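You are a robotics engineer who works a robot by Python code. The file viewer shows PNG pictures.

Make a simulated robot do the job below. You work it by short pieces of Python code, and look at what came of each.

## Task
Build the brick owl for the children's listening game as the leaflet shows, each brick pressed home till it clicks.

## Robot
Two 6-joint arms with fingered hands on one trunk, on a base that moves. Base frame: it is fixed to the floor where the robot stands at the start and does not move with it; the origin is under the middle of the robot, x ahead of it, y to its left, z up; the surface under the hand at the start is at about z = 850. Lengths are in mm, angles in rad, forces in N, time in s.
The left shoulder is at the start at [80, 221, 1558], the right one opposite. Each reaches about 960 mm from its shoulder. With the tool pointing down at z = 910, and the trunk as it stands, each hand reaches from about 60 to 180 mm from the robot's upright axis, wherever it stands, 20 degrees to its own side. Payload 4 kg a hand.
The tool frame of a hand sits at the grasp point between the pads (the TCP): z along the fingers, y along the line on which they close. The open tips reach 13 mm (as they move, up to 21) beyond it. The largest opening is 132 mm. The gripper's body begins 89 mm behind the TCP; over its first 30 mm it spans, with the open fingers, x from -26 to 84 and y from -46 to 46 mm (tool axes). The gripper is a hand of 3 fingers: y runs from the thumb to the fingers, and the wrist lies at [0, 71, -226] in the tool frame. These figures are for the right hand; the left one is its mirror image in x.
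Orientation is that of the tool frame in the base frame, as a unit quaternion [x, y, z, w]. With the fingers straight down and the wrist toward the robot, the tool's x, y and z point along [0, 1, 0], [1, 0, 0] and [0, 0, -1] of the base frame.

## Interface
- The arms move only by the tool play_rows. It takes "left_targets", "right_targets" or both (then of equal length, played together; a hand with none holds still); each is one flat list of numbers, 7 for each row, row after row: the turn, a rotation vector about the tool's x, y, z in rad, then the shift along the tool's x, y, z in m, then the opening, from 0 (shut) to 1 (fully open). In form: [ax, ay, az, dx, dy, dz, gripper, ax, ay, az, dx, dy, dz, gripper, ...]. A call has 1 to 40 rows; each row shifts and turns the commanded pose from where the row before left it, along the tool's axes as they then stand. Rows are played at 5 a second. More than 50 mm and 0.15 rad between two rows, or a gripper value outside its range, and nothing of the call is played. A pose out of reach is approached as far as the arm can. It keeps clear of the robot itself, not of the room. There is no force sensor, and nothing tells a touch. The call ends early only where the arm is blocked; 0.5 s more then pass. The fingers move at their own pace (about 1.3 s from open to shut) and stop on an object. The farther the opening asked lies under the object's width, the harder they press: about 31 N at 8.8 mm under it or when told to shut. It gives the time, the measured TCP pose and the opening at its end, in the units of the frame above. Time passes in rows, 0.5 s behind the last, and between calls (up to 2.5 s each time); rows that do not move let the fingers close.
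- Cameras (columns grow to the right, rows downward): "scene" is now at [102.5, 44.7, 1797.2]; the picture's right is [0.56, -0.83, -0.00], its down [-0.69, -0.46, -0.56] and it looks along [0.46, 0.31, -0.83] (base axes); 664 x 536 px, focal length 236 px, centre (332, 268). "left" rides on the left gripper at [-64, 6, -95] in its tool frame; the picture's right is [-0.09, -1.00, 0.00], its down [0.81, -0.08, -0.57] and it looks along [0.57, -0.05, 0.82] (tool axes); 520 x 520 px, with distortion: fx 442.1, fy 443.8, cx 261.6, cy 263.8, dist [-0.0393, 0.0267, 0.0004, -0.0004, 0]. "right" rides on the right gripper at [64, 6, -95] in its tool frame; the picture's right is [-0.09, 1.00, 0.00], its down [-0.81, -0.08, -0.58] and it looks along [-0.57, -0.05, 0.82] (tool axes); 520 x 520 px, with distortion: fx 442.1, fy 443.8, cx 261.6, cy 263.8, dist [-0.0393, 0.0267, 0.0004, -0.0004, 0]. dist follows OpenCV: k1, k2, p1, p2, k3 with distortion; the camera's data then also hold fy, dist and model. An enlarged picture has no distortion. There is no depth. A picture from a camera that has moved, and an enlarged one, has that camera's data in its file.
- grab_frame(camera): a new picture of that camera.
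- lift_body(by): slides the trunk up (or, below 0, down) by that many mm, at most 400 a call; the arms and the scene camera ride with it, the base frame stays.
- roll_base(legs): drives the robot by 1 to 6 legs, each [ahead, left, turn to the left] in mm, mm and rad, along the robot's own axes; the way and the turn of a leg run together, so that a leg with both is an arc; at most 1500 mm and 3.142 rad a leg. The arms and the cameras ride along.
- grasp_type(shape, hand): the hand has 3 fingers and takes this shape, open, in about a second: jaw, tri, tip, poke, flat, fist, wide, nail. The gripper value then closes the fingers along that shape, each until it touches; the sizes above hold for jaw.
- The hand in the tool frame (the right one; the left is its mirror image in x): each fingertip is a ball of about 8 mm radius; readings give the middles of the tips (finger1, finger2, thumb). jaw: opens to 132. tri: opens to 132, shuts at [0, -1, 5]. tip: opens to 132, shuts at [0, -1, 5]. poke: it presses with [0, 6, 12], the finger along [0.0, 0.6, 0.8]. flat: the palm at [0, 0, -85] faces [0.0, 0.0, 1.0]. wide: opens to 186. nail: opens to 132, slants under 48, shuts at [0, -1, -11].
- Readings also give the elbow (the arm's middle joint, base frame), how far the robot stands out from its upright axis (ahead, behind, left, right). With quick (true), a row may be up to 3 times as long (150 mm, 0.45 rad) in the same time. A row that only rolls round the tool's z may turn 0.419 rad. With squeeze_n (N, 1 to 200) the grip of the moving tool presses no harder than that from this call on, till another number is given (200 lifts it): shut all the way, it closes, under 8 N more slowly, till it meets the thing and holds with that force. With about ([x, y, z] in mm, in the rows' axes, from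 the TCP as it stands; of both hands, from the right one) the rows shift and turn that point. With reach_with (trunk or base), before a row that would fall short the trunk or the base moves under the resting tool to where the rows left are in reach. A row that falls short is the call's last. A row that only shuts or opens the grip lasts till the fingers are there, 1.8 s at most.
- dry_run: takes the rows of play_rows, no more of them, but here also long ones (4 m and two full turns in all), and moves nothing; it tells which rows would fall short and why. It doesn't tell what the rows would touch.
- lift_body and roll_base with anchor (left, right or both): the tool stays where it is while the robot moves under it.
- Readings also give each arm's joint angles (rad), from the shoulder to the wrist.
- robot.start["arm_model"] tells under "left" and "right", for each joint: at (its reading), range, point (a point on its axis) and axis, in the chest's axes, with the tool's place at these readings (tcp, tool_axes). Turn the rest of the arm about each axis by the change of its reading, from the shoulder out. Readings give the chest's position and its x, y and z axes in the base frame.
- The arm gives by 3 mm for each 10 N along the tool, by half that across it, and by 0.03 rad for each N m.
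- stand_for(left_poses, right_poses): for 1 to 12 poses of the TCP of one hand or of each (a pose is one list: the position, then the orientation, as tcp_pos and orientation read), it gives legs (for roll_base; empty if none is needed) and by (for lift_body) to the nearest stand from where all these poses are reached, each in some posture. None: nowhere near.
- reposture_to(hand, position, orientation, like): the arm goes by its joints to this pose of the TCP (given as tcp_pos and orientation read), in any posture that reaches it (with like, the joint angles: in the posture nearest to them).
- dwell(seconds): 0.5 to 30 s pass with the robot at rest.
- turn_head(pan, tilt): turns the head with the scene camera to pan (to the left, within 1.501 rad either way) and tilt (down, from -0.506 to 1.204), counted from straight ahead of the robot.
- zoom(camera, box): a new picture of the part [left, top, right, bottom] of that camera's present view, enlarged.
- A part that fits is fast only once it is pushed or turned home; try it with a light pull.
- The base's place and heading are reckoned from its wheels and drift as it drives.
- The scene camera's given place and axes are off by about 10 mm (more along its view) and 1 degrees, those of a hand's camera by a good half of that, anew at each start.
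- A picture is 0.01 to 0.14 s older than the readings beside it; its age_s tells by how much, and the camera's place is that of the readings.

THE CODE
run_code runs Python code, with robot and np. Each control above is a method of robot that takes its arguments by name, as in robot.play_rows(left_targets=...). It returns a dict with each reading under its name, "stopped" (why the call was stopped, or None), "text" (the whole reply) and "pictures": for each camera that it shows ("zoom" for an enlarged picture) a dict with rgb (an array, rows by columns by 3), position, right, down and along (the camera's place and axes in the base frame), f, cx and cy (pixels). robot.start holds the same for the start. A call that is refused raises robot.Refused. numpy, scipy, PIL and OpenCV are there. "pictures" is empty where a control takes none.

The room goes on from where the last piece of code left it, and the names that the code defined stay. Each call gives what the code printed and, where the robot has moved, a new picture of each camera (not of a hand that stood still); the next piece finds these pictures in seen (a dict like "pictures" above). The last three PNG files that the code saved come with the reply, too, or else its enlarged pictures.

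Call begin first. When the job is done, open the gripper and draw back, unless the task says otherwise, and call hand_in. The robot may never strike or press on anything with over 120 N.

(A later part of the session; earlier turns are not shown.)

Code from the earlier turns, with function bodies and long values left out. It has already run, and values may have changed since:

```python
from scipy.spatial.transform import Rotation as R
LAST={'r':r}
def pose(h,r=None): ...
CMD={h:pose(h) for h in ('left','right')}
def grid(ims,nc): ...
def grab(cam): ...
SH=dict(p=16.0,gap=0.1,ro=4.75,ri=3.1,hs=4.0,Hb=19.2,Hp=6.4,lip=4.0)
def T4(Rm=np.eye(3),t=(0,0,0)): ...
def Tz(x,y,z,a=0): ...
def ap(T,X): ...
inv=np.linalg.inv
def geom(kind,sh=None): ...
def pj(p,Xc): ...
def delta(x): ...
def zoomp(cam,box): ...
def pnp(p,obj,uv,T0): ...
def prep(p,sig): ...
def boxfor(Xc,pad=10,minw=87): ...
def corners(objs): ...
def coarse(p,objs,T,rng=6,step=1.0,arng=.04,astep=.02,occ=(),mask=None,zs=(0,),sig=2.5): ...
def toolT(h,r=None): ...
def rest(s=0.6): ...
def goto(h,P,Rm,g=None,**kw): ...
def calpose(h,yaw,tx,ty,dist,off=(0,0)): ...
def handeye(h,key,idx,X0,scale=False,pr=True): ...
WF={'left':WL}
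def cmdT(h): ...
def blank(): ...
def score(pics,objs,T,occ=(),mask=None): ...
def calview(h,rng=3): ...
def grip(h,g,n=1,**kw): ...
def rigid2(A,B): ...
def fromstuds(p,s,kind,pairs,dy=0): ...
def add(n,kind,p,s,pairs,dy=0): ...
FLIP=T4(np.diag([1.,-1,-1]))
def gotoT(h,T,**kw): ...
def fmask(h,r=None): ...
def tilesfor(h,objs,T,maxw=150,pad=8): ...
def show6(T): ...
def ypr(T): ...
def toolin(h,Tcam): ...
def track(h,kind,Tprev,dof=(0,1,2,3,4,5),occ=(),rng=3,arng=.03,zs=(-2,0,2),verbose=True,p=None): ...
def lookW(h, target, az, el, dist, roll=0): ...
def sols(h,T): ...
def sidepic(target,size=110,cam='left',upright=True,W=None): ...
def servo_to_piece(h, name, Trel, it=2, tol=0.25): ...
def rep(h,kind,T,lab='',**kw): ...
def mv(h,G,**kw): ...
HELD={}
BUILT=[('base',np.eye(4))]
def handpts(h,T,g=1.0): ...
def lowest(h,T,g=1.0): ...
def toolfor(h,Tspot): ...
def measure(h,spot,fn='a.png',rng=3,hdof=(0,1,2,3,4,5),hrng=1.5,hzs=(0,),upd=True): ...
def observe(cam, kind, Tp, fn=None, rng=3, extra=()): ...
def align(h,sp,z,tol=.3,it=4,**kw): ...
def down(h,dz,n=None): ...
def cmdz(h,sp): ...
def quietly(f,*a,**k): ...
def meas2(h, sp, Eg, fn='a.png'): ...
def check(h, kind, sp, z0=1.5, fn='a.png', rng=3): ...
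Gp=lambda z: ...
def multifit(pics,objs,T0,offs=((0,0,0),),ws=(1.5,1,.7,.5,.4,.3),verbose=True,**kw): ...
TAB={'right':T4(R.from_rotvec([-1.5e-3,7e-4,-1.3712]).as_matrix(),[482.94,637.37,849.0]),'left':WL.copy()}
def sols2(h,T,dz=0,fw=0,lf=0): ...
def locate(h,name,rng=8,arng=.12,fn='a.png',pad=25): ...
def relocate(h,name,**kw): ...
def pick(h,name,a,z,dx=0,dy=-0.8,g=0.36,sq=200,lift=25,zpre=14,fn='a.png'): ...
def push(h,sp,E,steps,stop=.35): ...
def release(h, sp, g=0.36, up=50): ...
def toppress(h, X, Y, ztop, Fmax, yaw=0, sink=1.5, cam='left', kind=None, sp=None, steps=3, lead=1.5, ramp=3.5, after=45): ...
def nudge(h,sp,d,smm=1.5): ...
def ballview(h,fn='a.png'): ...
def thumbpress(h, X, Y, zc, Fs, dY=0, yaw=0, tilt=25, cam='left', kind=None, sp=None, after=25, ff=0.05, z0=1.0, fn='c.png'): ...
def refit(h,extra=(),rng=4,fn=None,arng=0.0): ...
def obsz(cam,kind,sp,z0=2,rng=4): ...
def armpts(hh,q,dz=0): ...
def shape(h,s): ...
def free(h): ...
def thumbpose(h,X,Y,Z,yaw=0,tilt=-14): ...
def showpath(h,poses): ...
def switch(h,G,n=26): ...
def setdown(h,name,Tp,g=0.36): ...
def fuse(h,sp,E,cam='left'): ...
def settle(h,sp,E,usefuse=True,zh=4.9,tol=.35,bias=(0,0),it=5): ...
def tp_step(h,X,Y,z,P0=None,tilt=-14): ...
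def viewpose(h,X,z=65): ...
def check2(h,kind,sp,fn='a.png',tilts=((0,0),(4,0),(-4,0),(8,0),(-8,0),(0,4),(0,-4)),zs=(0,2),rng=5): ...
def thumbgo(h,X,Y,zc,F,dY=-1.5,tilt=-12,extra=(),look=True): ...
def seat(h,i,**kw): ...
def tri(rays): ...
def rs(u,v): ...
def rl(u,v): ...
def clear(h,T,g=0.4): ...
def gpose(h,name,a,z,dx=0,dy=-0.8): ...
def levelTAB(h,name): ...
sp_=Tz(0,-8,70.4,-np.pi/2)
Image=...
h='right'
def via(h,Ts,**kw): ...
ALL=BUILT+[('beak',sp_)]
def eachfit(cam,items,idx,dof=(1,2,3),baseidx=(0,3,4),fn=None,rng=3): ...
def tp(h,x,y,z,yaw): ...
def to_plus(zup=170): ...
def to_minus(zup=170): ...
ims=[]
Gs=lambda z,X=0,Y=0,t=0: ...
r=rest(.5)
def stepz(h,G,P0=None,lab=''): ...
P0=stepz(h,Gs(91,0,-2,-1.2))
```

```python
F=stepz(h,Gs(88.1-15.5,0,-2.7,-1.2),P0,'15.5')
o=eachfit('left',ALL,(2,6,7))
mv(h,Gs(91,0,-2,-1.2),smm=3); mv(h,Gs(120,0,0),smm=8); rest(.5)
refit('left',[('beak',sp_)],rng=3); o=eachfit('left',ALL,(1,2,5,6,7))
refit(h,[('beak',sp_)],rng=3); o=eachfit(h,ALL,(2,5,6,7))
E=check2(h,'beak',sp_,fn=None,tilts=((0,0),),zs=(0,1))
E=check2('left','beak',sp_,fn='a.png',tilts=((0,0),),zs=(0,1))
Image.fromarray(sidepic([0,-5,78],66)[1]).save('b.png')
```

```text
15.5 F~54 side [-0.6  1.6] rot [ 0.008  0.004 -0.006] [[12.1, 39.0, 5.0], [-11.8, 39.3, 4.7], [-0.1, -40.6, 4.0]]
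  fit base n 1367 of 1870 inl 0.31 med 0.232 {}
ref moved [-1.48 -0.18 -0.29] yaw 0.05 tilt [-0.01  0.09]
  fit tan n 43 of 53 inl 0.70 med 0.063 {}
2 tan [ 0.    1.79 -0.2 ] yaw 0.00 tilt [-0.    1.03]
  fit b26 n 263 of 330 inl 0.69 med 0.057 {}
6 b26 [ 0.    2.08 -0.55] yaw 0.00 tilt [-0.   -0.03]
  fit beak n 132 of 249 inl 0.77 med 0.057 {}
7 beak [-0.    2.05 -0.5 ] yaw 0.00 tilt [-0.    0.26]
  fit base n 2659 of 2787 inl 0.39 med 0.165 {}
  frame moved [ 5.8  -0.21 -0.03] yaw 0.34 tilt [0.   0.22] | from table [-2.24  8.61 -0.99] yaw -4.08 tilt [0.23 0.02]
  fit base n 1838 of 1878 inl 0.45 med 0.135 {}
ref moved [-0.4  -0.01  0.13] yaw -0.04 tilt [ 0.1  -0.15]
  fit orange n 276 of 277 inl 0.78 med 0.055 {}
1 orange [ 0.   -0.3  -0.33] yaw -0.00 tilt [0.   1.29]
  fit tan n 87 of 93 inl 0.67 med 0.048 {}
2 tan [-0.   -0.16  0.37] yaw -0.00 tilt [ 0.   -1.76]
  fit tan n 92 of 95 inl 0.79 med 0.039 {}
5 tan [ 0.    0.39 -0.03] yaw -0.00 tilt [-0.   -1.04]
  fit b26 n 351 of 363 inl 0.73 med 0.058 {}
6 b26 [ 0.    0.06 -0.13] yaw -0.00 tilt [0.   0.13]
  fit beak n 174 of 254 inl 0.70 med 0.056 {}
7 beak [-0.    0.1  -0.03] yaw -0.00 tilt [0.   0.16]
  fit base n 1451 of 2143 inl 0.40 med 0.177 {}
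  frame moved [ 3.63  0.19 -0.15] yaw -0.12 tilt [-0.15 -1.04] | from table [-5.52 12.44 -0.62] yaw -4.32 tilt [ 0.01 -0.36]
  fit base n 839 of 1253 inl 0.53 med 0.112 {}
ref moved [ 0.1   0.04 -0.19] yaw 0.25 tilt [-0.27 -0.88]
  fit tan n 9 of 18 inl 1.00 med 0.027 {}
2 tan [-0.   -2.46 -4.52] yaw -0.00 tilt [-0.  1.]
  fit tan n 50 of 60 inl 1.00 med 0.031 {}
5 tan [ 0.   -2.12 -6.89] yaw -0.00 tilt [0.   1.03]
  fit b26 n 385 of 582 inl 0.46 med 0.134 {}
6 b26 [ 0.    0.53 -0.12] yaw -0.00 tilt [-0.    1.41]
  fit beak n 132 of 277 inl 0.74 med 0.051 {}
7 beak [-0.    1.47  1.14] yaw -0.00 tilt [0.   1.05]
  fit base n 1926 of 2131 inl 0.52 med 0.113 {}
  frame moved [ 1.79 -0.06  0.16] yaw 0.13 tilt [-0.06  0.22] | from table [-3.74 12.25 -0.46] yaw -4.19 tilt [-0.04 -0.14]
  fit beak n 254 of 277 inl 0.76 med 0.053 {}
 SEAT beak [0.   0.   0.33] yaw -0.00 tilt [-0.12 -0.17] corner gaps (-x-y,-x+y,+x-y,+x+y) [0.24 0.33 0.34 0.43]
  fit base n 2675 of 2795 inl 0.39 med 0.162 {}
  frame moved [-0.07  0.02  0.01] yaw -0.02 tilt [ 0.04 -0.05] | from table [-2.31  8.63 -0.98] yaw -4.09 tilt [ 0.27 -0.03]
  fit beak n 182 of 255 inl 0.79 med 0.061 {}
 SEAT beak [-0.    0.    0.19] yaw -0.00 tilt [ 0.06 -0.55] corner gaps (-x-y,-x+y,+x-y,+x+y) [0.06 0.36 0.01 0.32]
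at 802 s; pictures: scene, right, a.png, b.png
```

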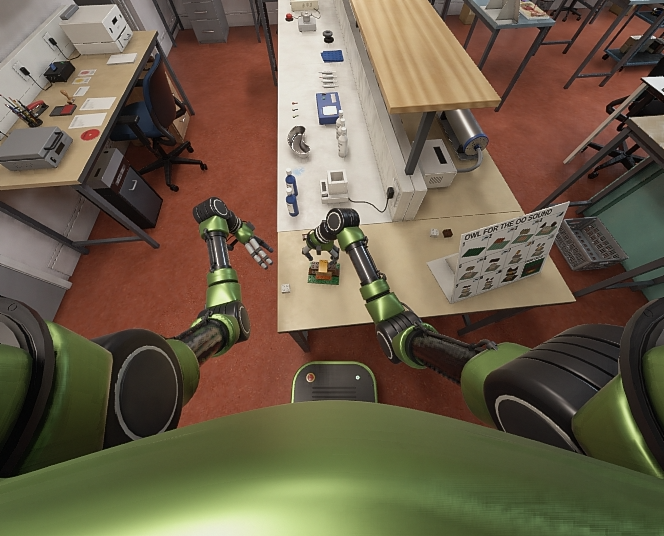

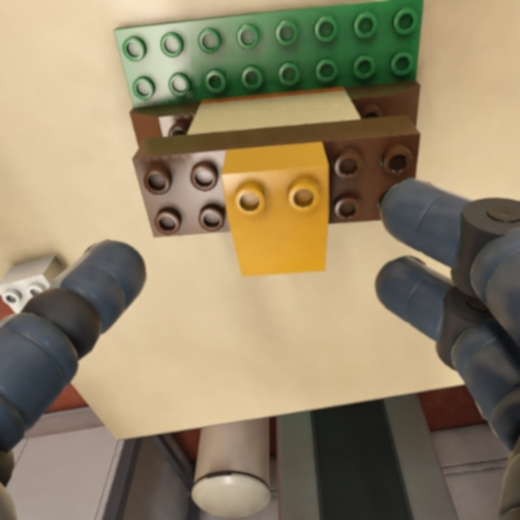

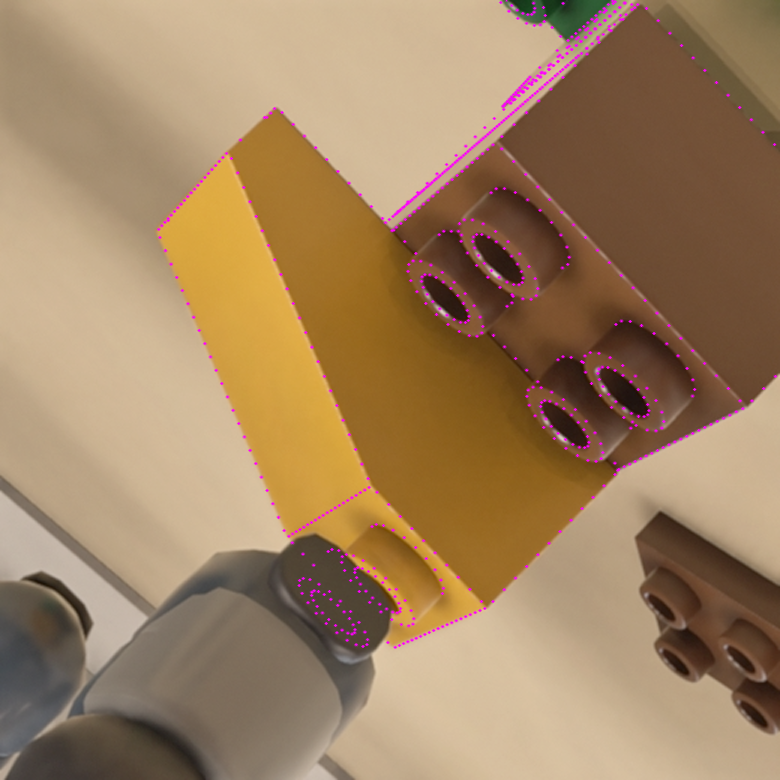

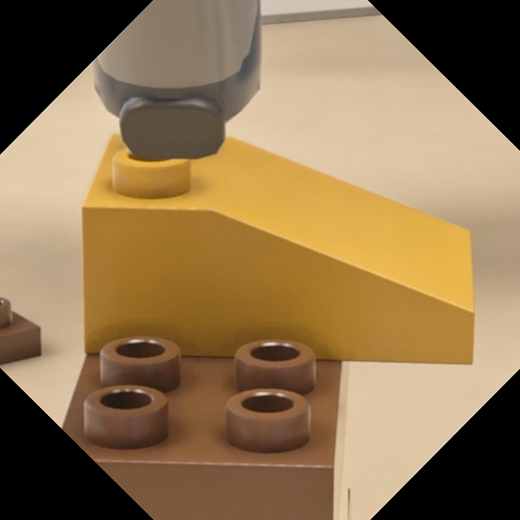

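```python
import linecache
BUILT.append(('beak',sp_))
_geom0=geom
def geom(kind,sh=None):
    sh=dict(sh or SH)
    if kind=='beak': sh['lip']=6.6
    return _geom0(kind,sh)
SH['lip']=7.2
keys=sorted([k for k in linecache.cache if k.startswith('code')],key=lambda k:int(k[4:]))
idx=[i for i,k in enumerate(keys) if "'nail'" in ''.join(linecache.cache[k][2])]
print([keys[i] for i in idx])
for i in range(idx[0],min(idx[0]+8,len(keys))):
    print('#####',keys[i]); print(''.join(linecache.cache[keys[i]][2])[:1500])
Image.new('RGB',(8,8)).save('a.png')
```

```text
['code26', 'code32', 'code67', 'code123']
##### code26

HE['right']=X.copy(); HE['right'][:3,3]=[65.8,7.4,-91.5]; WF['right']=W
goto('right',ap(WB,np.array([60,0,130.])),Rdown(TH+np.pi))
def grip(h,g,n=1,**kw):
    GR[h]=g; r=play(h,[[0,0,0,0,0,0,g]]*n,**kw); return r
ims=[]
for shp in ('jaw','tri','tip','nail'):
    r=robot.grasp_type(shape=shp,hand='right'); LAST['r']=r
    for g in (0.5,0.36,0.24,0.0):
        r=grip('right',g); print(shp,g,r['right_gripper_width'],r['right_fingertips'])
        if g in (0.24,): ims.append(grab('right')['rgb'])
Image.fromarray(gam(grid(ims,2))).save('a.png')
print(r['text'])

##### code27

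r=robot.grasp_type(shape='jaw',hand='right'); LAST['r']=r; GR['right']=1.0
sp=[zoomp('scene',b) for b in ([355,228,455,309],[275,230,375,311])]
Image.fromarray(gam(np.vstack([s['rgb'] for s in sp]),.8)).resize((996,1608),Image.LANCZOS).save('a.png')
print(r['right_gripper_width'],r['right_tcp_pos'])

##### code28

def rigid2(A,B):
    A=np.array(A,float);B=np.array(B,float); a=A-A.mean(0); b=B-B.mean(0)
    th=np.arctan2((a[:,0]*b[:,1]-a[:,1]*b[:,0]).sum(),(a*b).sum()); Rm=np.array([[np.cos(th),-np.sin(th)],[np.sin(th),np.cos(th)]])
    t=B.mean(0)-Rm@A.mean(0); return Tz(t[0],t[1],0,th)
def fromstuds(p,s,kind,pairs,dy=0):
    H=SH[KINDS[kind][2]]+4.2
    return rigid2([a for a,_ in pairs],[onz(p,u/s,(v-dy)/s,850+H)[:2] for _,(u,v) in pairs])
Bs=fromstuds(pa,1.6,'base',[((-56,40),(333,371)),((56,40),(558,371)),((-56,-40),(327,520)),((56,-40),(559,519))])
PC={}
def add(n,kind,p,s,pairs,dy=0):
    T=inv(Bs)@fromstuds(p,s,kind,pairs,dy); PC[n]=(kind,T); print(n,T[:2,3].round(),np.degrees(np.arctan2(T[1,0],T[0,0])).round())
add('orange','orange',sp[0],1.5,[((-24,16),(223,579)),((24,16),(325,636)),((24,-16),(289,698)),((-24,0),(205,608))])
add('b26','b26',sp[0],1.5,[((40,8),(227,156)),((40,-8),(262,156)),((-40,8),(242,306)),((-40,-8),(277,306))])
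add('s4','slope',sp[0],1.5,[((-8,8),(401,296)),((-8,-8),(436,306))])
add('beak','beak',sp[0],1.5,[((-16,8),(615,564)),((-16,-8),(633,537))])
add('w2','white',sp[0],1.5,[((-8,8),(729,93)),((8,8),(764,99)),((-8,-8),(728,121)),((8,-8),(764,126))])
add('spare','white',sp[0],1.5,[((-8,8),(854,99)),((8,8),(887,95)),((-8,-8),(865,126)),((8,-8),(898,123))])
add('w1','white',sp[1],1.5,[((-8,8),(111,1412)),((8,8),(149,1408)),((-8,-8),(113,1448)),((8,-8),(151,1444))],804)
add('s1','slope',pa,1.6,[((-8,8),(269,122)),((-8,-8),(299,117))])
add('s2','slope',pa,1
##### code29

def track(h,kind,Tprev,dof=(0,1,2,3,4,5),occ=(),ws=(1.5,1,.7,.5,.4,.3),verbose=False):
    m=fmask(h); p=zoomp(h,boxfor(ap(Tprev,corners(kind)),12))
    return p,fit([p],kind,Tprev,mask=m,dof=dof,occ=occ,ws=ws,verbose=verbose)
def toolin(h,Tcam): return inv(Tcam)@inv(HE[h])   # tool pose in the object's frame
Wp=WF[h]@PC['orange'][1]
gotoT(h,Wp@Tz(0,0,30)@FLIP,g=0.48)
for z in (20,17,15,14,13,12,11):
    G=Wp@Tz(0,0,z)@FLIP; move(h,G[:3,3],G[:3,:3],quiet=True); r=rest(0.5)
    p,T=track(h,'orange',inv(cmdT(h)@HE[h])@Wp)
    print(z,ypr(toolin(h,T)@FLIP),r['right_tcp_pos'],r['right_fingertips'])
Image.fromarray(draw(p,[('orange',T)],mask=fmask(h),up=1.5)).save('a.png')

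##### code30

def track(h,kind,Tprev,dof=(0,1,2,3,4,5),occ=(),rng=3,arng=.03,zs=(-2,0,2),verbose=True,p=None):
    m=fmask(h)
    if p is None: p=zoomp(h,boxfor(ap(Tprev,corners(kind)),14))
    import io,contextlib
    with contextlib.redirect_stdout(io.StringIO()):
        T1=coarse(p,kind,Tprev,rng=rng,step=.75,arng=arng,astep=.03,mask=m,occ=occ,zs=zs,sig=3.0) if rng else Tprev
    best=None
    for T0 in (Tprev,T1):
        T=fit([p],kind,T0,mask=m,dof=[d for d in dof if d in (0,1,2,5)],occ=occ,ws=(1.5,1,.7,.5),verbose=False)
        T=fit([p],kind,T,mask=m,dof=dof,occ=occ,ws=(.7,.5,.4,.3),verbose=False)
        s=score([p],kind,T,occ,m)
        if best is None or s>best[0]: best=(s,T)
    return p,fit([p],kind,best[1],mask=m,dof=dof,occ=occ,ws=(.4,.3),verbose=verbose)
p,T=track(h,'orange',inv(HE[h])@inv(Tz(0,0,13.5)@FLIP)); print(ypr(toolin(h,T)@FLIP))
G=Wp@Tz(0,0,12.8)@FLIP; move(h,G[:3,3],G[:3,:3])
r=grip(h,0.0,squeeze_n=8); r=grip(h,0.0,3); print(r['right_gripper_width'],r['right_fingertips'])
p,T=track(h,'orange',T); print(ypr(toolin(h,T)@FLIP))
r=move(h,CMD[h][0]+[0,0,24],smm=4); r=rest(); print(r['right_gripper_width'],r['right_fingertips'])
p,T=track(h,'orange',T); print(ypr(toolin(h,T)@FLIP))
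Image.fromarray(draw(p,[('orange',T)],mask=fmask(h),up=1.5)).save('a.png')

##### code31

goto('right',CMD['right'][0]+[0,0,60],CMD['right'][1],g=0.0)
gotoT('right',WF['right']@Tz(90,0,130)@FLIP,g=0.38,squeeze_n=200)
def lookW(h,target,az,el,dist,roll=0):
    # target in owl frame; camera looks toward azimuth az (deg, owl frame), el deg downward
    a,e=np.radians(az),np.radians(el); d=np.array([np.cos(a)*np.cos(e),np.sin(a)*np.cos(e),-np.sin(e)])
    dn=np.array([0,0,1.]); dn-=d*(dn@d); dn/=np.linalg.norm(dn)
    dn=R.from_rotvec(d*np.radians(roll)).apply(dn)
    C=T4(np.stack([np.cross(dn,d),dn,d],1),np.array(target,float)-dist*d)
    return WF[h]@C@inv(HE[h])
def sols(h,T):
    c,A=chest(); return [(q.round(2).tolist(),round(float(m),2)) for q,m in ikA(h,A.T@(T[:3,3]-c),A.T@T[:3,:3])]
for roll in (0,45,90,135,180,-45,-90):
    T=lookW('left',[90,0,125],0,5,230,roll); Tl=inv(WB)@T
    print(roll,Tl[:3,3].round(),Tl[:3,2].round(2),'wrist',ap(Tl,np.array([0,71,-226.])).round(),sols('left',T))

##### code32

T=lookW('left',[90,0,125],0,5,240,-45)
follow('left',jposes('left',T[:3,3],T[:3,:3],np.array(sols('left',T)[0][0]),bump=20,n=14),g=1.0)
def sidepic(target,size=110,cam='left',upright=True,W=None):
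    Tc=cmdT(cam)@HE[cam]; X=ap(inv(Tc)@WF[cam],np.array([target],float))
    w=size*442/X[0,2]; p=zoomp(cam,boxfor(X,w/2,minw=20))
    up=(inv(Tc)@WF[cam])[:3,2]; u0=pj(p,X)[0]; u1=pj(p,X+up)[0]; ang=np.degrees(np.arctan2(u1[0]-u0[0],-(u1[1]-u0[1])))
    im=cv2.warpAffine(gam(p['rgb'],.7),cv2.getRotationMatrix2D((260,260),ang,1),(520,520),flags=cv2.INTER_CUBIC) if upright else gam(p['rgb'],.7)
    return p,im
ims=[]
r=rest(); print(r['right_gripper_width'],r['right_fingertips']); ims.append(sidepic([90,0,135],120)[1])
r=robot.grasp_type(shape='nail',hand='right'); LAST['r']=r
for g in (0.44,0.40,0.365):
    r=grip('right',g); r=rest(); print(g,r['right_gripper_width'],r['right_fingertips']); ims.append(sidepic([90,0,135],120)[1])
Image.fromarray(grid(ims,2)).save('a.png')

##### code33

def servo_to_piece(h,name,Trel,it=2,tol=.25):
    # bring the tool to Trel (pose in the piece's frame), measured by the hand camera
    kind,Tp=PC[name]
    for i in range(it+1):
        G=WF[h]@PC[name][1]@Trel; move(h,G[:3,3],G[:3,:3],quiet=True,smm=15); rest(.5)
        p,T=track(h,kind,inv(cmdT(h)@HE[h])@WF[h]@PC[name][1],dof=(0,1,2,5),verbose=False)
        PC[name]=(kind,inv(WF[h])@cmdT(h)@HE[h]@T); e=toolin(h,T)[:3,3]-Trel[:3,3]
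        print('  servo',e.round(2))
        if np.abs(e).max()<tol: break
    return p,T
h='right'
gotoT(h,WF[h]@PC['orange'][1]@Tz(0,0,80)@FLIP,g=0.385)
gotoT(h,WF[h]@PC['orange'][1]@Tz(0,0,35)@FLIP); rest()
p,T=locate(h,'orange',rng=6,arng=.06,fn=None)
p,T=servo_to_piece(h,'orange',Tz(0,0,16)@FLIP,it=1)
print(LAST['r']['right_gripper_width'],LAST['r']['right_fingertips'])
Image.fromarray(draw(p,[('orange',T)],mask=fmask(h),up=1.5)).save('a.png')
at 802 s; pictures: a.png
```

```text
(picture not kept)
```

```python
mv(h,Gs(170),smm=12); grip(h,.36)
to_minus()
Gn=WF[h]@Tz(0,-5,165)@FLIP; via(h,[Gn]); shape(h,'nail')
Gn=WF[h]@Tz(0,-5,135)@FLIP; mv(h,Gn,smm=10); rest(.5)
refit(h,rng=6); refit('left',rng=3)
ims=[]; PN={}
for g in (0.34,0.27,0.21,0.15):
    grip(h,g); r=rest(.5); print(g,r['right_gripper_width'],r['right_fingertips'])
    Xt=(inv(WF[h])@cmdT(h))[:3,3]
    p,im=sidepic(Xt+[0,0,4],80); ims.append(im); PN[g]=(p,grab('right'))
Image.fromarray(grid(ims,2)).save('a.png'); print(Xt)
```

```text
right t 807.4 pos [460.5 425.9 941. ] dpos [-3.1 -3.5  3.3] drot [ 0.002 -0.001 -0.001] w 47.9 q [0.038, -0.03, 0.0, 1.847, 0.716, -1.775, 1.709] 
right t 813.1 pos [460.9 427.7 940.8] dpos [-2.7 -1.7  3.1] drot [-0.005  0.004  0.001] w 47.9 q [-0.342, 0.009, 0.0, 1.799, -0.728, -1.892, -1.571] 
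right t 815.7 pos [ 477.   493.  1010.3] dpos [-4.1 -1.2  2.7] drot [-0.004 -0.001 -0.001] w 47.9 q [-0.363, -0.031, 0.0, 2.053, -0.288, -1.381, -2.742] 
right t 817.3 pos [ 485.3  641.6 1015.3] dpos [-3.4 -1.3  3.5] drot [-0.004  0.002  0.004] w 47.9 q [-0.634, 0.237, 0.0, 1.74, -0.442, -1.426, -2.492] 
nail None 130.1 [[12.1, 71.8, 5.1], [-12.2, 72.9, 5.2], [0.0, -73.2, 5.3]]
  fit base n 1848 of 2356 inl 0.53 med 0.110 {}
  frame moved [-0.84 -0.22  0.87] yaw 0.07 tilt [0.16 0.16] | from table [-4.59 12.09  0.4 ] yaw -4.12 tilt [0.14 0.01]
  fit base n 2895 of 3042 inl 0.41 med 0.158 {}
  frame moved [0.1  0.   0.17] yaw -0.01 tilt [-0.08  0.01] | from table [-2.21  8.63 -0.81] yaw -4.11 tilt [ 0.19 -0.01]
0.34 43.8 [[11.9, 30.3, -10.5], [-12.2, 29.6, -10.2], [0.3, -31.9, -11.2]]
0.27 35.0 [[11.9, 24.6, -10.6], [-11.6, 24.8, -11.4], [-0.2, -27.2, -12.6]]
0.21 27.6 [[12.3, 22.4, -10.8], [-11.7, 21.7, -10.9], [0.1, -22.9, -11.5]]
0.15 18.9 [[11.6, 16.6, -11.4], [-12.6, 16.7, -11.7], [-0.1, -18.9, -12.1]]
[  0.44946437  -5.16746017 134.12217893]
at 828 s; pictures: scene, right, a.png
```

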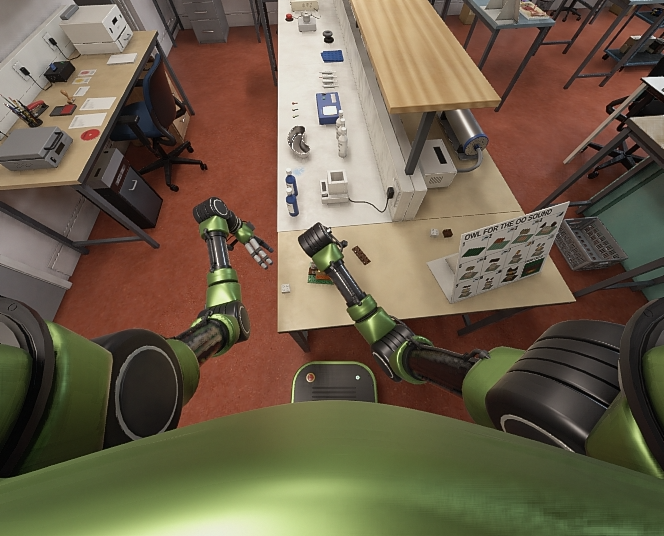

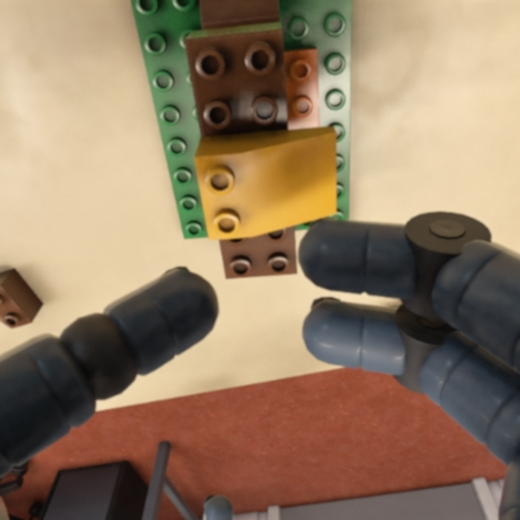

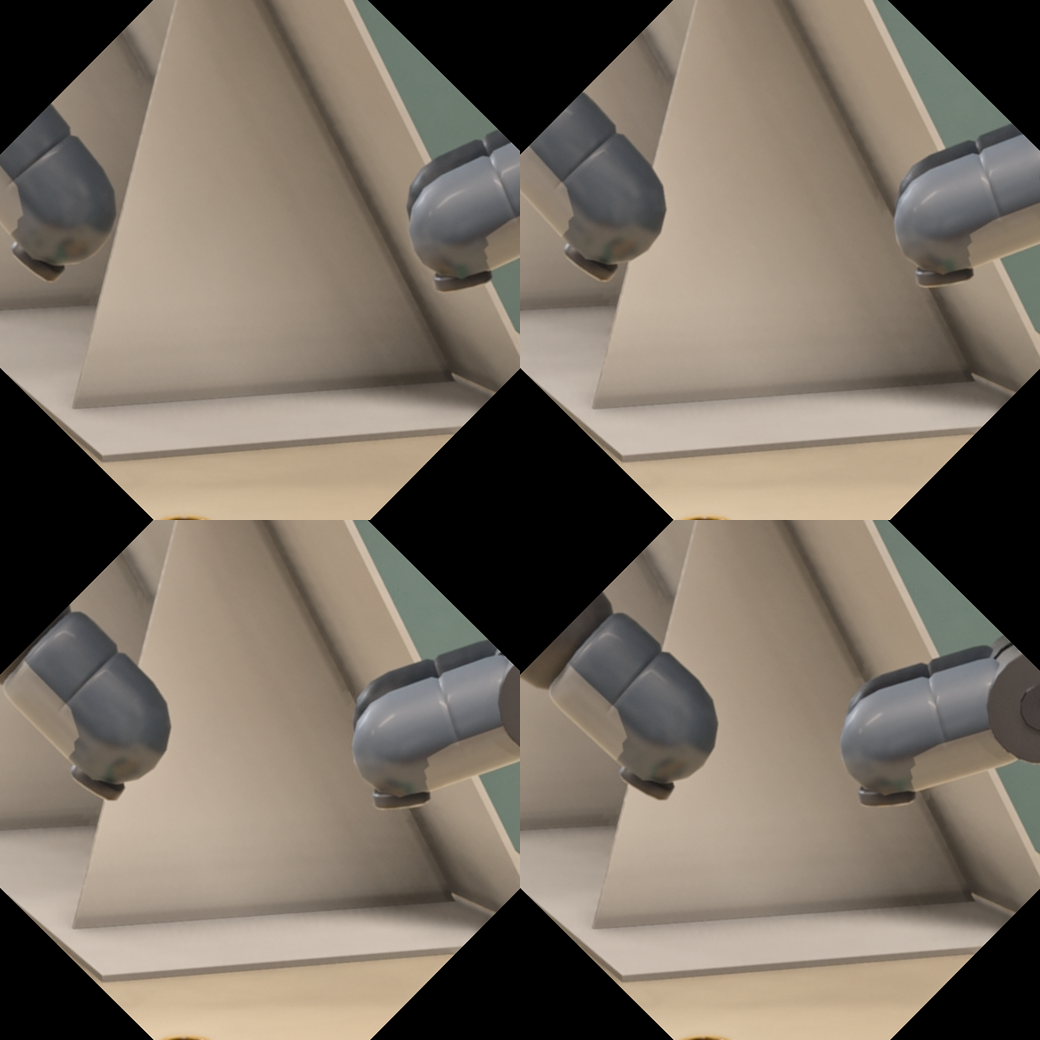

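```python
mv(h,WF[h]@Tz(0,-5,165)@FLIP,smm=10); shape(h,'jaw'); grip(h,.36)
LWATCH=lambda: lookW('left',[0,0,70],3,20,330,-45)
for args in (([0,0,70],3,20,450,-45),([0,0,70],3,20,470,-45),([0,0,20],-10,32,430,-45)):
    Tl=lookW('left',*args); print(args,(inv(WF['left'])@Tl)[:3,3].round(),sols('left',Tl))
for a in (0,90,-90):
    G=gpose(h,'w1',a,21); print(a,sols(h,G),sols(h,gpose(h,'w1',a,150)))
```

```text
jaw None 131.0 [[11.6, 73.4, 5.2], [-12.1, 73.3, 5.5], [0.1, -72.4, 5.3]]
([0, 0, 70], 3, 20, 450, -45) [-308.  -13.  181.] [([0.48, 0.51, 0.0, 1.28, 0.43, -1.79, -2.97], 0.04)]
([0, 0, 70], 3, 20, 470, -45) [-326.  -14.  188.] [([0.51, 0.54, 0.0, 1.25, 0.43, -1.81, -2.99], 0.01)]
([0, 0, 20], -10, 32, 430, -45) [-257.   49.  182.] []
0 [([-0.92, 0.36, 0.0, 1.13, -0.57, -1.04, -2.15], 0.85)] [([-0.92, 0.36, 0.0, 1.51, -0.49, -1.37, -2.36], 0.64)]
90 [([-0.72, 0.38, 0.0, 1.09, 0.63, -1.12, 2.0], 0.89)] [([-0.72, 0.38, 0.0, 1.48, 0.56, -1.43, 2.22], 0.57)]
-90 [] []
at 832 s; pictures: scene, right
```

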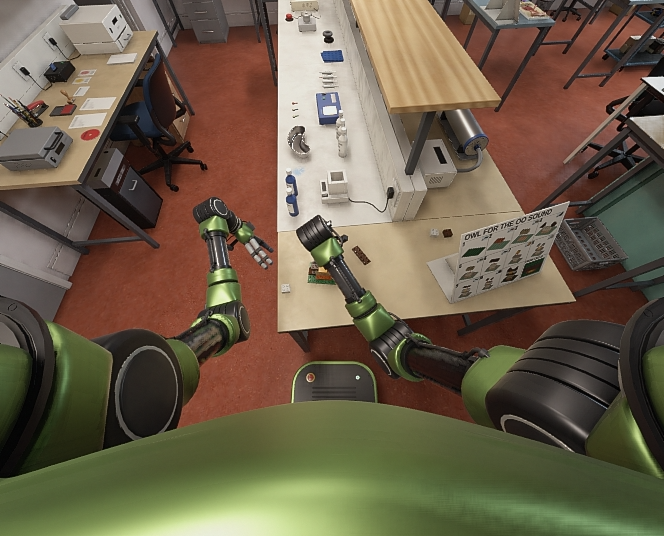

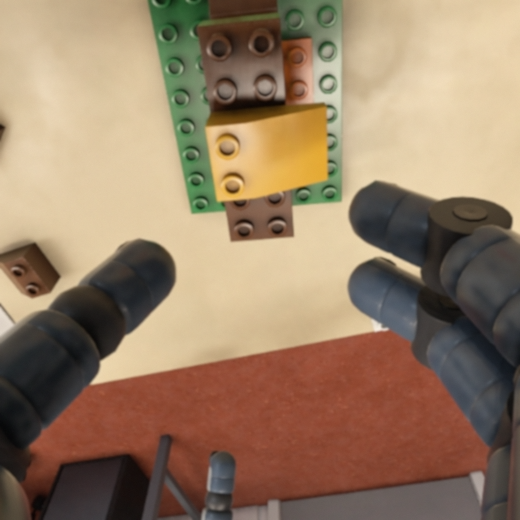

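```python
LPARK=lambda: lookW('left',[0,0,70],10,20,450,-45)
print(sols('left',LPARK())); via('left',[LPARK()])
via(h,[gpose(h,'w1',0,165),gpose(h,'w1',0,60)]); rest(.5)
p,T=locate(h,'w1',rng=8,arng=.12); levelTAB(h,'w1')
```

```text
[([0.53, 0.38, 0.0, 1.48, 0.44, -1.83, -2.87], 0.13)]
left t 834.0 pos [ 399.5  936.  1033. ] dpos [ 1.  -1.8  1.4] drot [-0.004 -0.005 -0.003] w 130.5 q [0.532, 0.372, 0.0, 1.499, 0.445, -1.84, -2.869] 
right t 836.1 pos [387.7 772.8 910. ] dpos [-3.1 -0.9  2.8] drot [-0.004 -0.002  0.004] w 47.6 q [-0.932, 0.326, 0.0, 1.3, -0.538, -1.162, -2.231] 
  coarse [-2.  2.  0.] 0.0 score 0.190
  fit white n 312 of 339 inl 0.79 med 0.053 {}
  w1 [-153.89  -60.87    1.89] yaw 7.41 tilt [0. 0.]
at 837 s; pictures: scene, right, left, a.png
```

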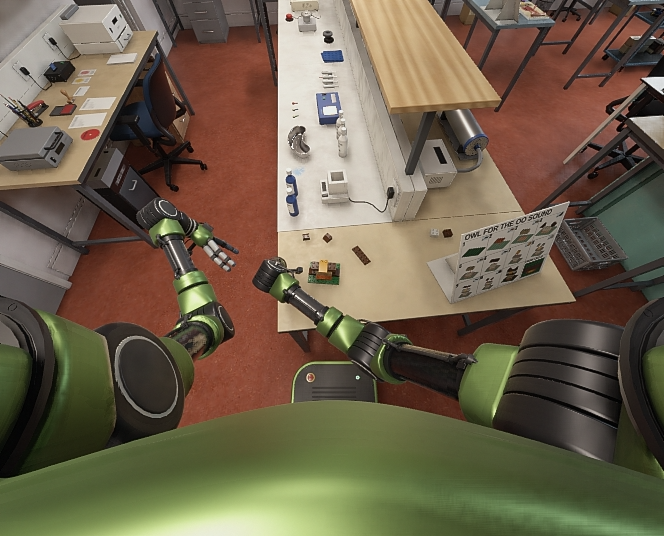

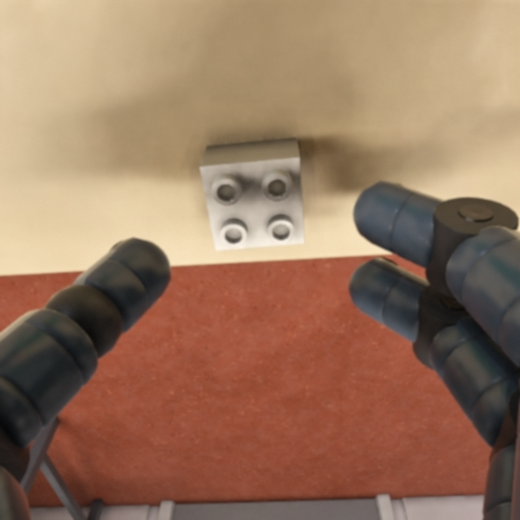

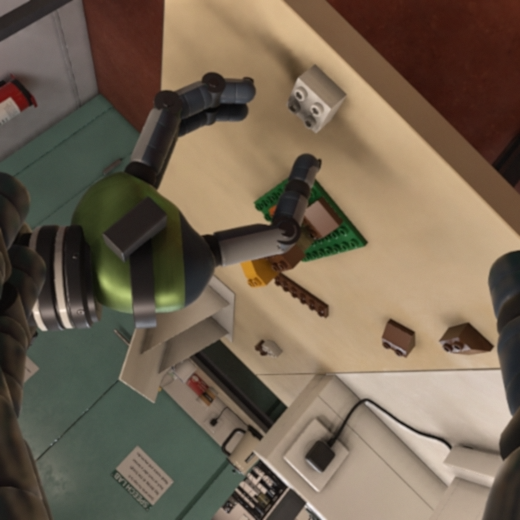

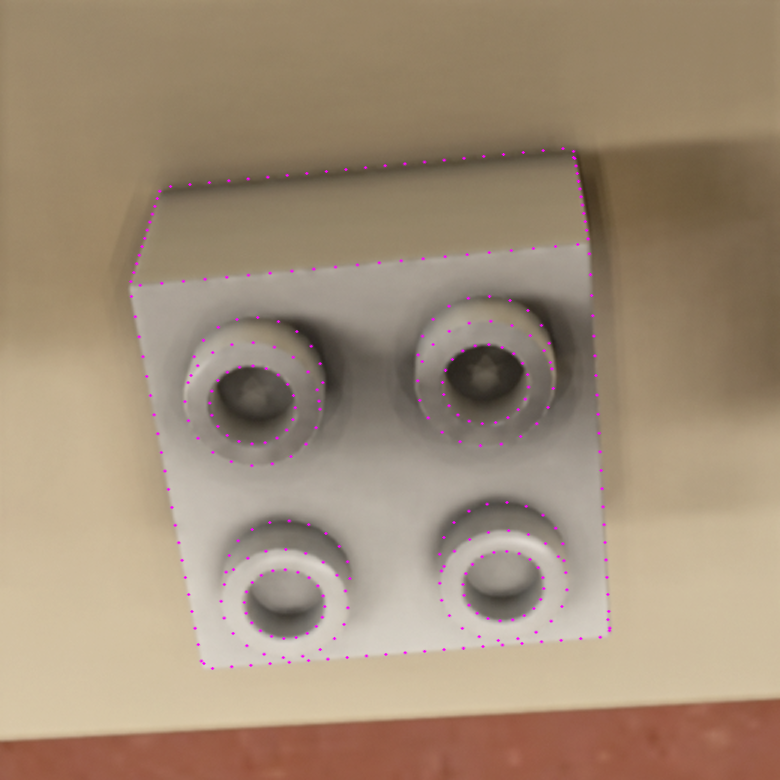

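```python
T=pick(h,'w1',0,20.3,dx=-1.3,sq=200,lift=25)
tips=np.array(LAST['r']['right_fingertips']); print('tips in piece',ap(inv(HELD[h][1]),tips).round(1))
Xp=(inv(WF[h])@cmdT(h)@HELD[h][1])[:3,3]
Image.fromarray(sidepic(Xp+[0,0,12],80)[1]).save('b.png')
```

```text
pre   [-1.12 -0.61 34.59] yaw -0.33 tilt [-0.  0.]
 down  [-1.13 -0.73 20.99] yaw 0.19 tilt [-0.  0.] [[13.0, 31.5, 4.6], [-11.8, 31.0, 5.1], [0.3, -33.4, 3.5]]
 shut  [-0.78  1.12 19.91] yaw 0.76 tilt [0.04 2.84] 27.9 [[12.0, 22.2, 5.2], [-12.3, 22.6, 4.2], [-0.3, -20.4, 3.1]]
  fit white n 287 of 302 inl 0.85 med 0.047 {}
 lift  [-0.88  1.13 19.77] yaw 0.71 tilt [-0.05  2.71] 28.2 [[12.0, 22.2, 5.2], [-12.3, 22.6, 4.2], [-0.3, -20.4, 3.1]]
tips in piece [[ 11.4 -21.1  15.6]
 [-12.9 -21.8  16.6]
 [ -1.4  21.4  15.7]]
at 844 s; pictures: scene, right, a.png, b.png
```

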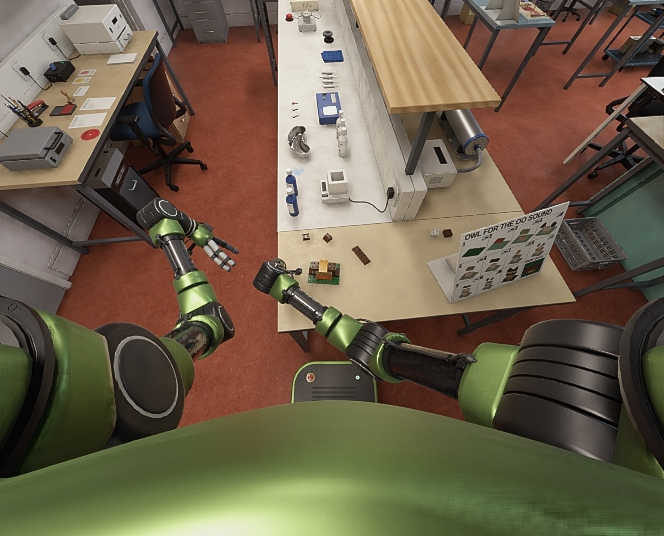

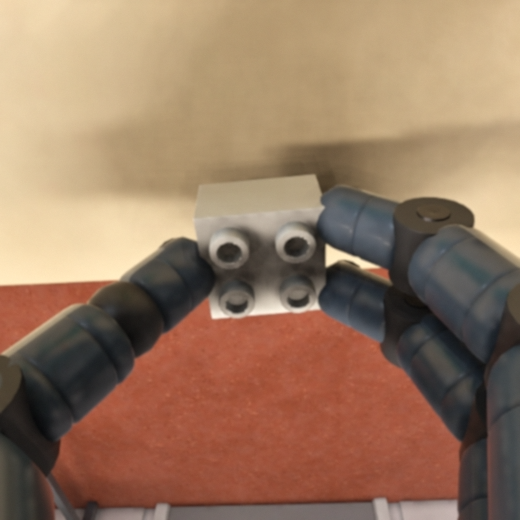

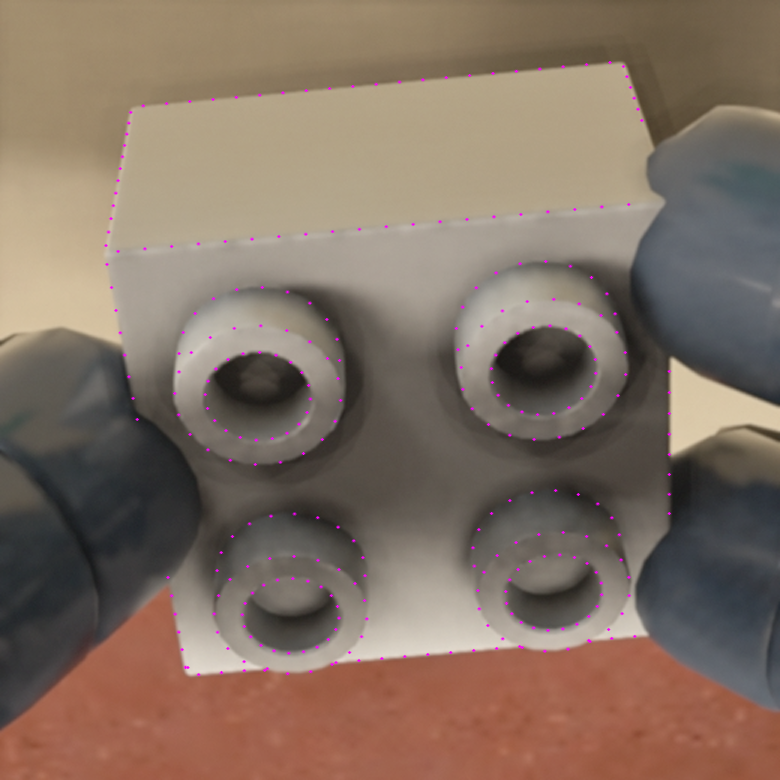

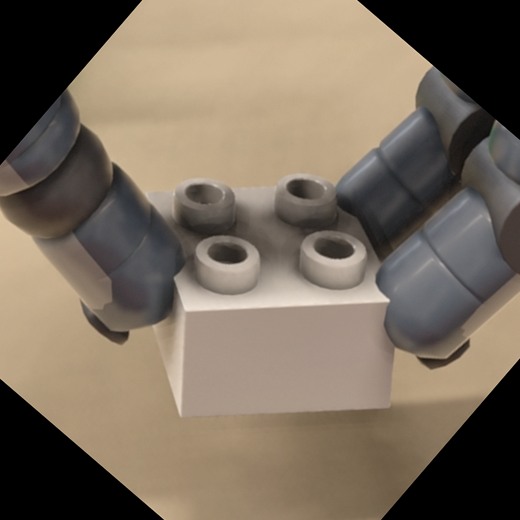

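```python
sp_=Tz(-32,0,70.4)
mv(h,T4(t=(0,0,90))@cmdT(h),smm=15)
via(h,[toolfor(h,Tz(0,0,45)@sp_)]); 
via('left',[lookW('left',[0,0,70],3,20,345,-45)])
mv(h,toolfor(h,Tz(0,0,30)@sp_),smm=8); rest(.5)
E=measure(h,sp_,fn='a.png',rng=5)
refit('left',[('white',sp_@E)],rng=5)
E2=fuse(h,sp_,E)
Image.fromarray(sidepic([-32,0,95],100)[1]).save('b.png')
```

```text
right t 846.7 pos [487.9 673.6 985.4] dpos [-2.9 -3.1  2.5] drot [0.001 0.004 0.002] w 27.8 q [-0.656, 0.305, 0.0, 1.562, -0.419, -1.367, -2.438] 
left t 847.9 pos [454.6 847.5 995.5] dpos [ 1.2 -2.4  0.2] drot [ 0.    -0.002  0.   ] w 130.5 q [0.309, 0.37, 0.0, 1.395, 0.426, -1.7, -2.822] 
  fit white n 283 of 298 inl 0.84 med 0.043 {}
  fit base n 1189 of 1931 inl 0.67 med 0.075 {}
 piece vs spot: [-0.74  0.69 28.5 ] yaw -0.08 tilt [-0.1  0.5] | in hand [-0.72  0.59 20.16] yaw 0.73 tilt [0.11 2.11] w 27.8
  fit base n 2845 of 2901 inl 0.37 med 0.178 {}
  frame moved [-0.3  -0.4  -0.75] yaw -0.10 tilt [0.06 0.1 ] | from table [-2.54  8.25 -1.57] yaw -4.20 tilt [0.25 0.08]
  left [-2.17  0.73 29.46] yaw 0.55 tilt [-0.7   0.32] 
  fused [-0.43  0.73 28.97] yaw -0.08 tilt [-0.1  0.5]
at 849 s; pictures: scene, right, left, a.png, b.png
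```

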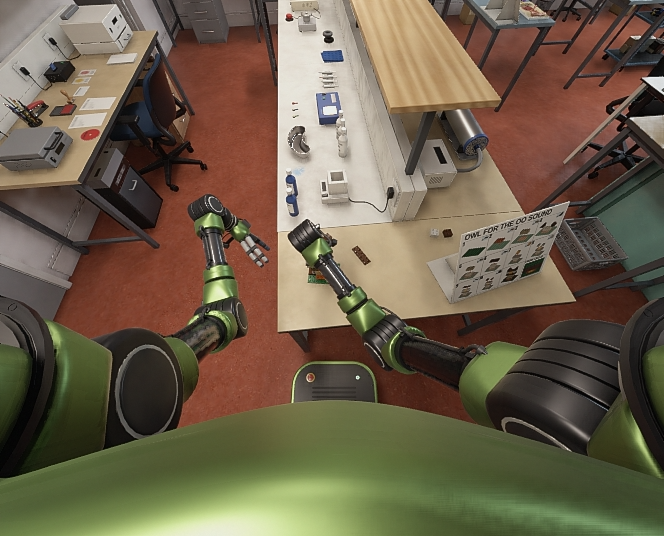

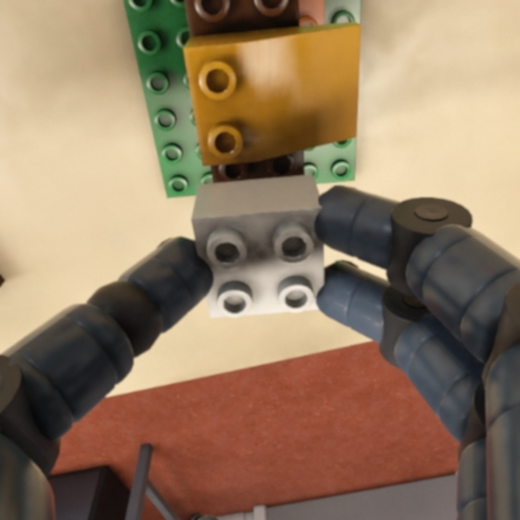

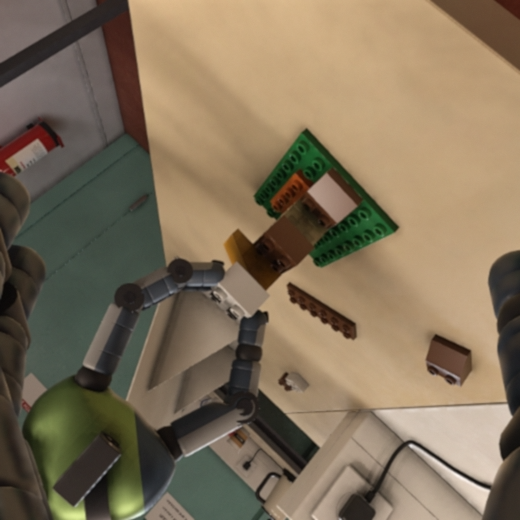

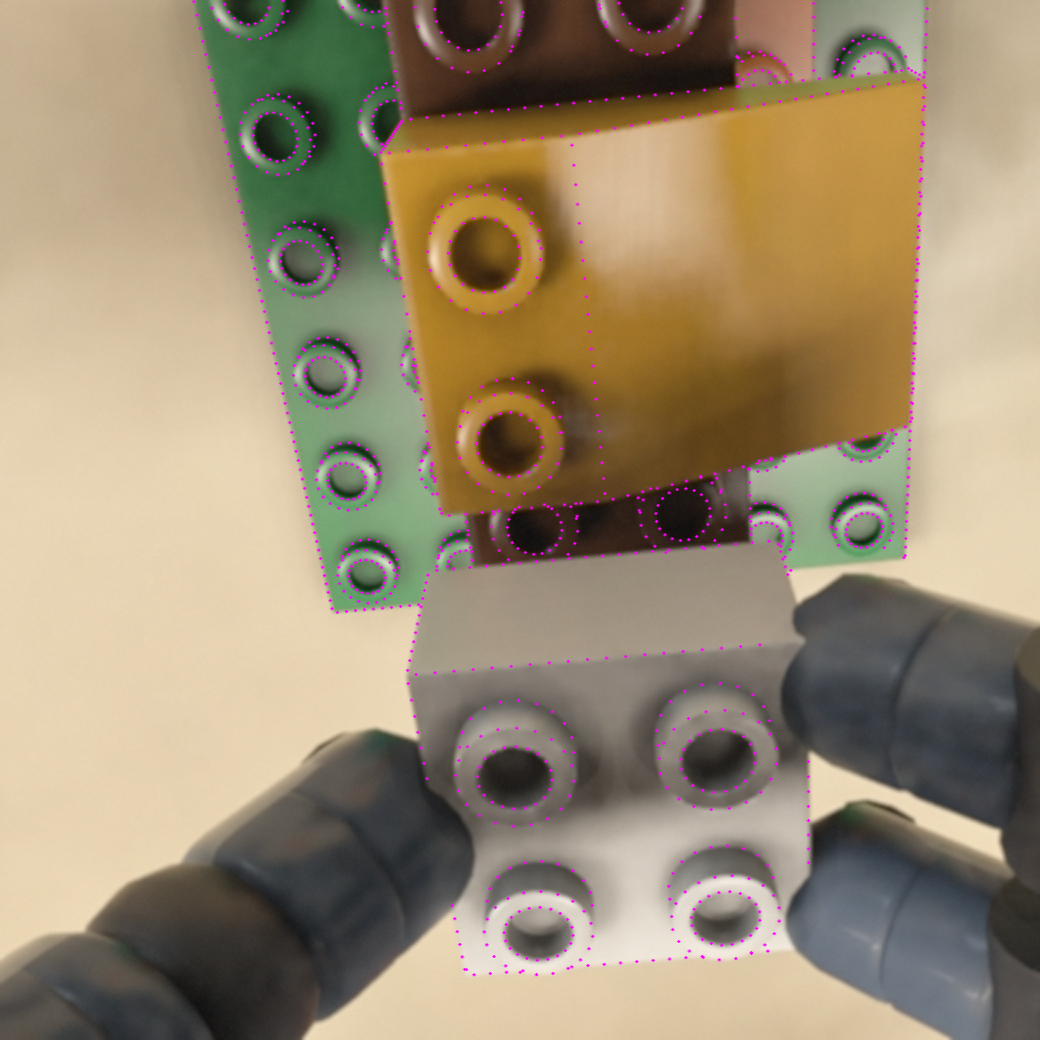

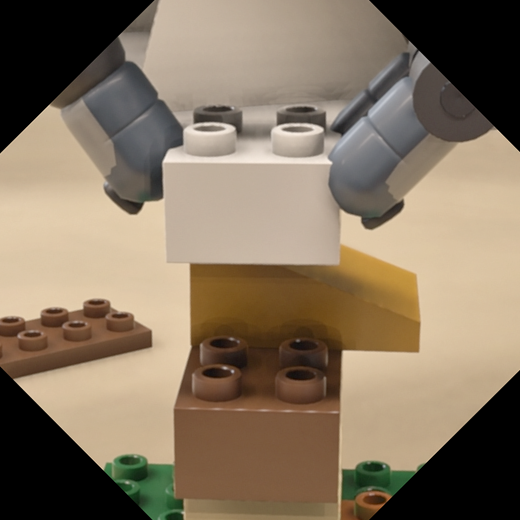

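```python
mv(h,toolfor(h,Tz(-1.5,0,22)@sp_),smm=5); rest(.5); E=measure(h,sp_,fn=None)
mv(h,toolfor(h,Tz(-1.5,0,10)@sp_),smm=4); rest(.5); E=measure(h,sp_,fn=None); E2=fuse(h,sp_,E)
E=align(h,Tz(-.3,0,0)@sp_,6.2,it=3); E=inv(sp_)@Tz(-.3,0,0)@sp_@E; E2=fuse(h,sp_,E)
Image.fromarray(sidepic([-32,0,85],70)[1]).save('b.png')
```

```text
fit white n 285 of 300 inl 0.84 med 0.041 {}
  fit base n 1116 of 1856 inl 0.69 med 0.070 {}
 piece vs spot: [-1.96  0.29 22.57] yaw -0.11 tilt [0.32 0.41] | in hand [-0.75  0.35 20.13] yaw 0.80 tilt [-0.35  1.74] w 27.7
  fit white n 274 of 299 inl 0.84 med 0.050 {}
  fit base n 904 of 1644 inl 0.75 med 0.058 {}
 piece vs spot: [-0.78  0.21 10.8 ] yaw -0.19 tilt [ 0.25 -0.15] | in hand [-0.9   0.36 19.95] yaw 0.85 tilt [-0.31  1.87] w 27.7
  left [-2.11 -0.   11.43] yaw -0.42 tilt [-0.43  0.1 ] 
  fused [-0.71  0.19 10.93] yaw -0.19 tilt [ 0.25 -0.15]
  fit white n 270 of 300 inl 0.88 med 0.044 {}
  fit base n 875 of 1608 inl 0.76 med 0.053 {}
 piece vs spot: [-0.23 -0.36  6.27] yaw 0.28 tilt [0.52 2.12] | in hand [-1.02 -0.76 20.06] yaw 0.73 tilt [-1.1  -0.27] w 27.1
  fit white n 267 of 300 inl 0.85 med 0.045 {}
  fit base n 893 of 1641 inl 0.76 med 0.057 {}
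 piece vs spot: [0.13 0.23 6.4 ] yaw -0.05 tilt [ 0.06 -0.02] | in hand [-1.   -0.78 20.08] yaw 0.71 tilt [-1.07 -0.26] w 27.1
  left [-1.11 -0.05  6.72] yaw -0.37 tilt [-0.59  0.23] 
  fused [-0.2   0.17  6.36] yaw -0.05 tilt [ 0.06 -0.02]
at 855 s; pictures: scene, right, b.png
```

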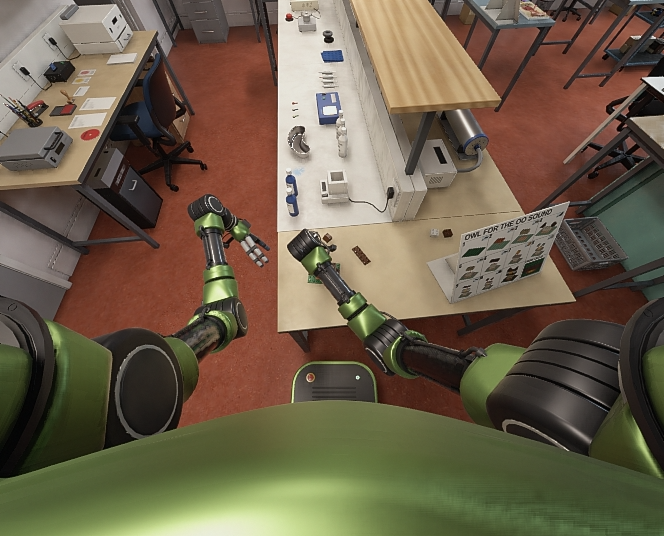

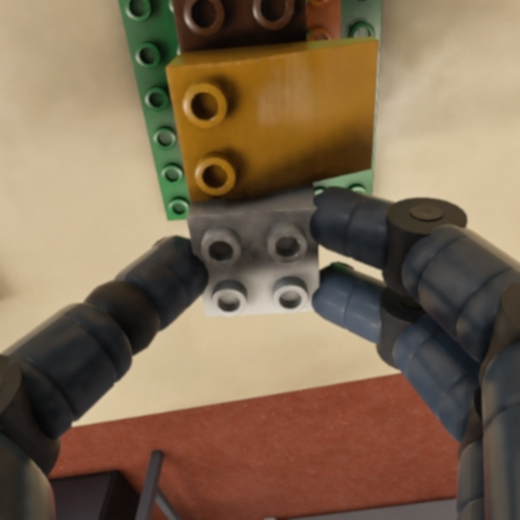

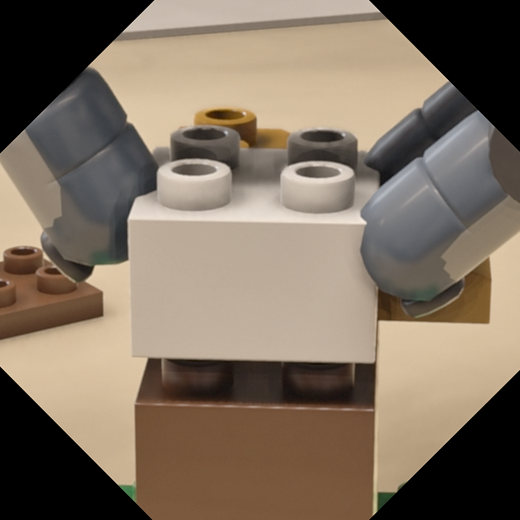

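```python
E=push(h,sp_,E,(1.5,1.5,2,2,1.5,1.5))
Image.fromarray(sidepic([-32,0,82],70)[1]).save('b.png')
```

```text
cmd 4.9 piece [ 0.06 -0.09  4.93] yaw -0.03 tilt [-0.04  0.11] | hand [-1.08 -0.76 19.98] yaw 0.68 tilt [-0.98 -0.4 ] w 27.1 z 945.2
cmd 3.4 piece [ 0.22 -0.09  3.64] yaw 0.08 tilt [0.02 0.12] | hand [-1.09 -0.77 19.87] yaw 0.63 tilt [-1.01 -0.42] w 27.1 z 944.6
cmd 1.4 piece [ 0.21 -0.06  3.43] yaw -0.00 tilt [-0.19  0.14] | hand [-1.08 -0.8  19.72] yaw 0.67 tilt [-0.77 -0.49] w 27.3 z 944.2
cmd -0.6 piece [ 0.21 -0.06  3.15] yaw 0.00 tilt [-0.54  0.33] | hand [-1.1  -0.78 19.48] yaw 0.67 tilt [-0.38 -0.71] w 27.4 z 943.4
cmd -2.1 piece [ 0.2  -0.04  2.89] yaw 0.09 tilt [-0.96  0.48] | hand [-1.08 -0.8  19.38] yaw 0.60 tilt [ 0.05 -0.88] w 27.4 z 943.0
cmd -3.6 piece [ 0.24 -0.03  1.48] yaw 0.08 tilt [-1.31  0.58] | hand [-1.04 -0.81 19.4 ] yaw 0.57 tilt [ 0.39 -0.94] w 27.1 z 942.8
at 862 s; pictures: scene, right, a.png, b.png
```

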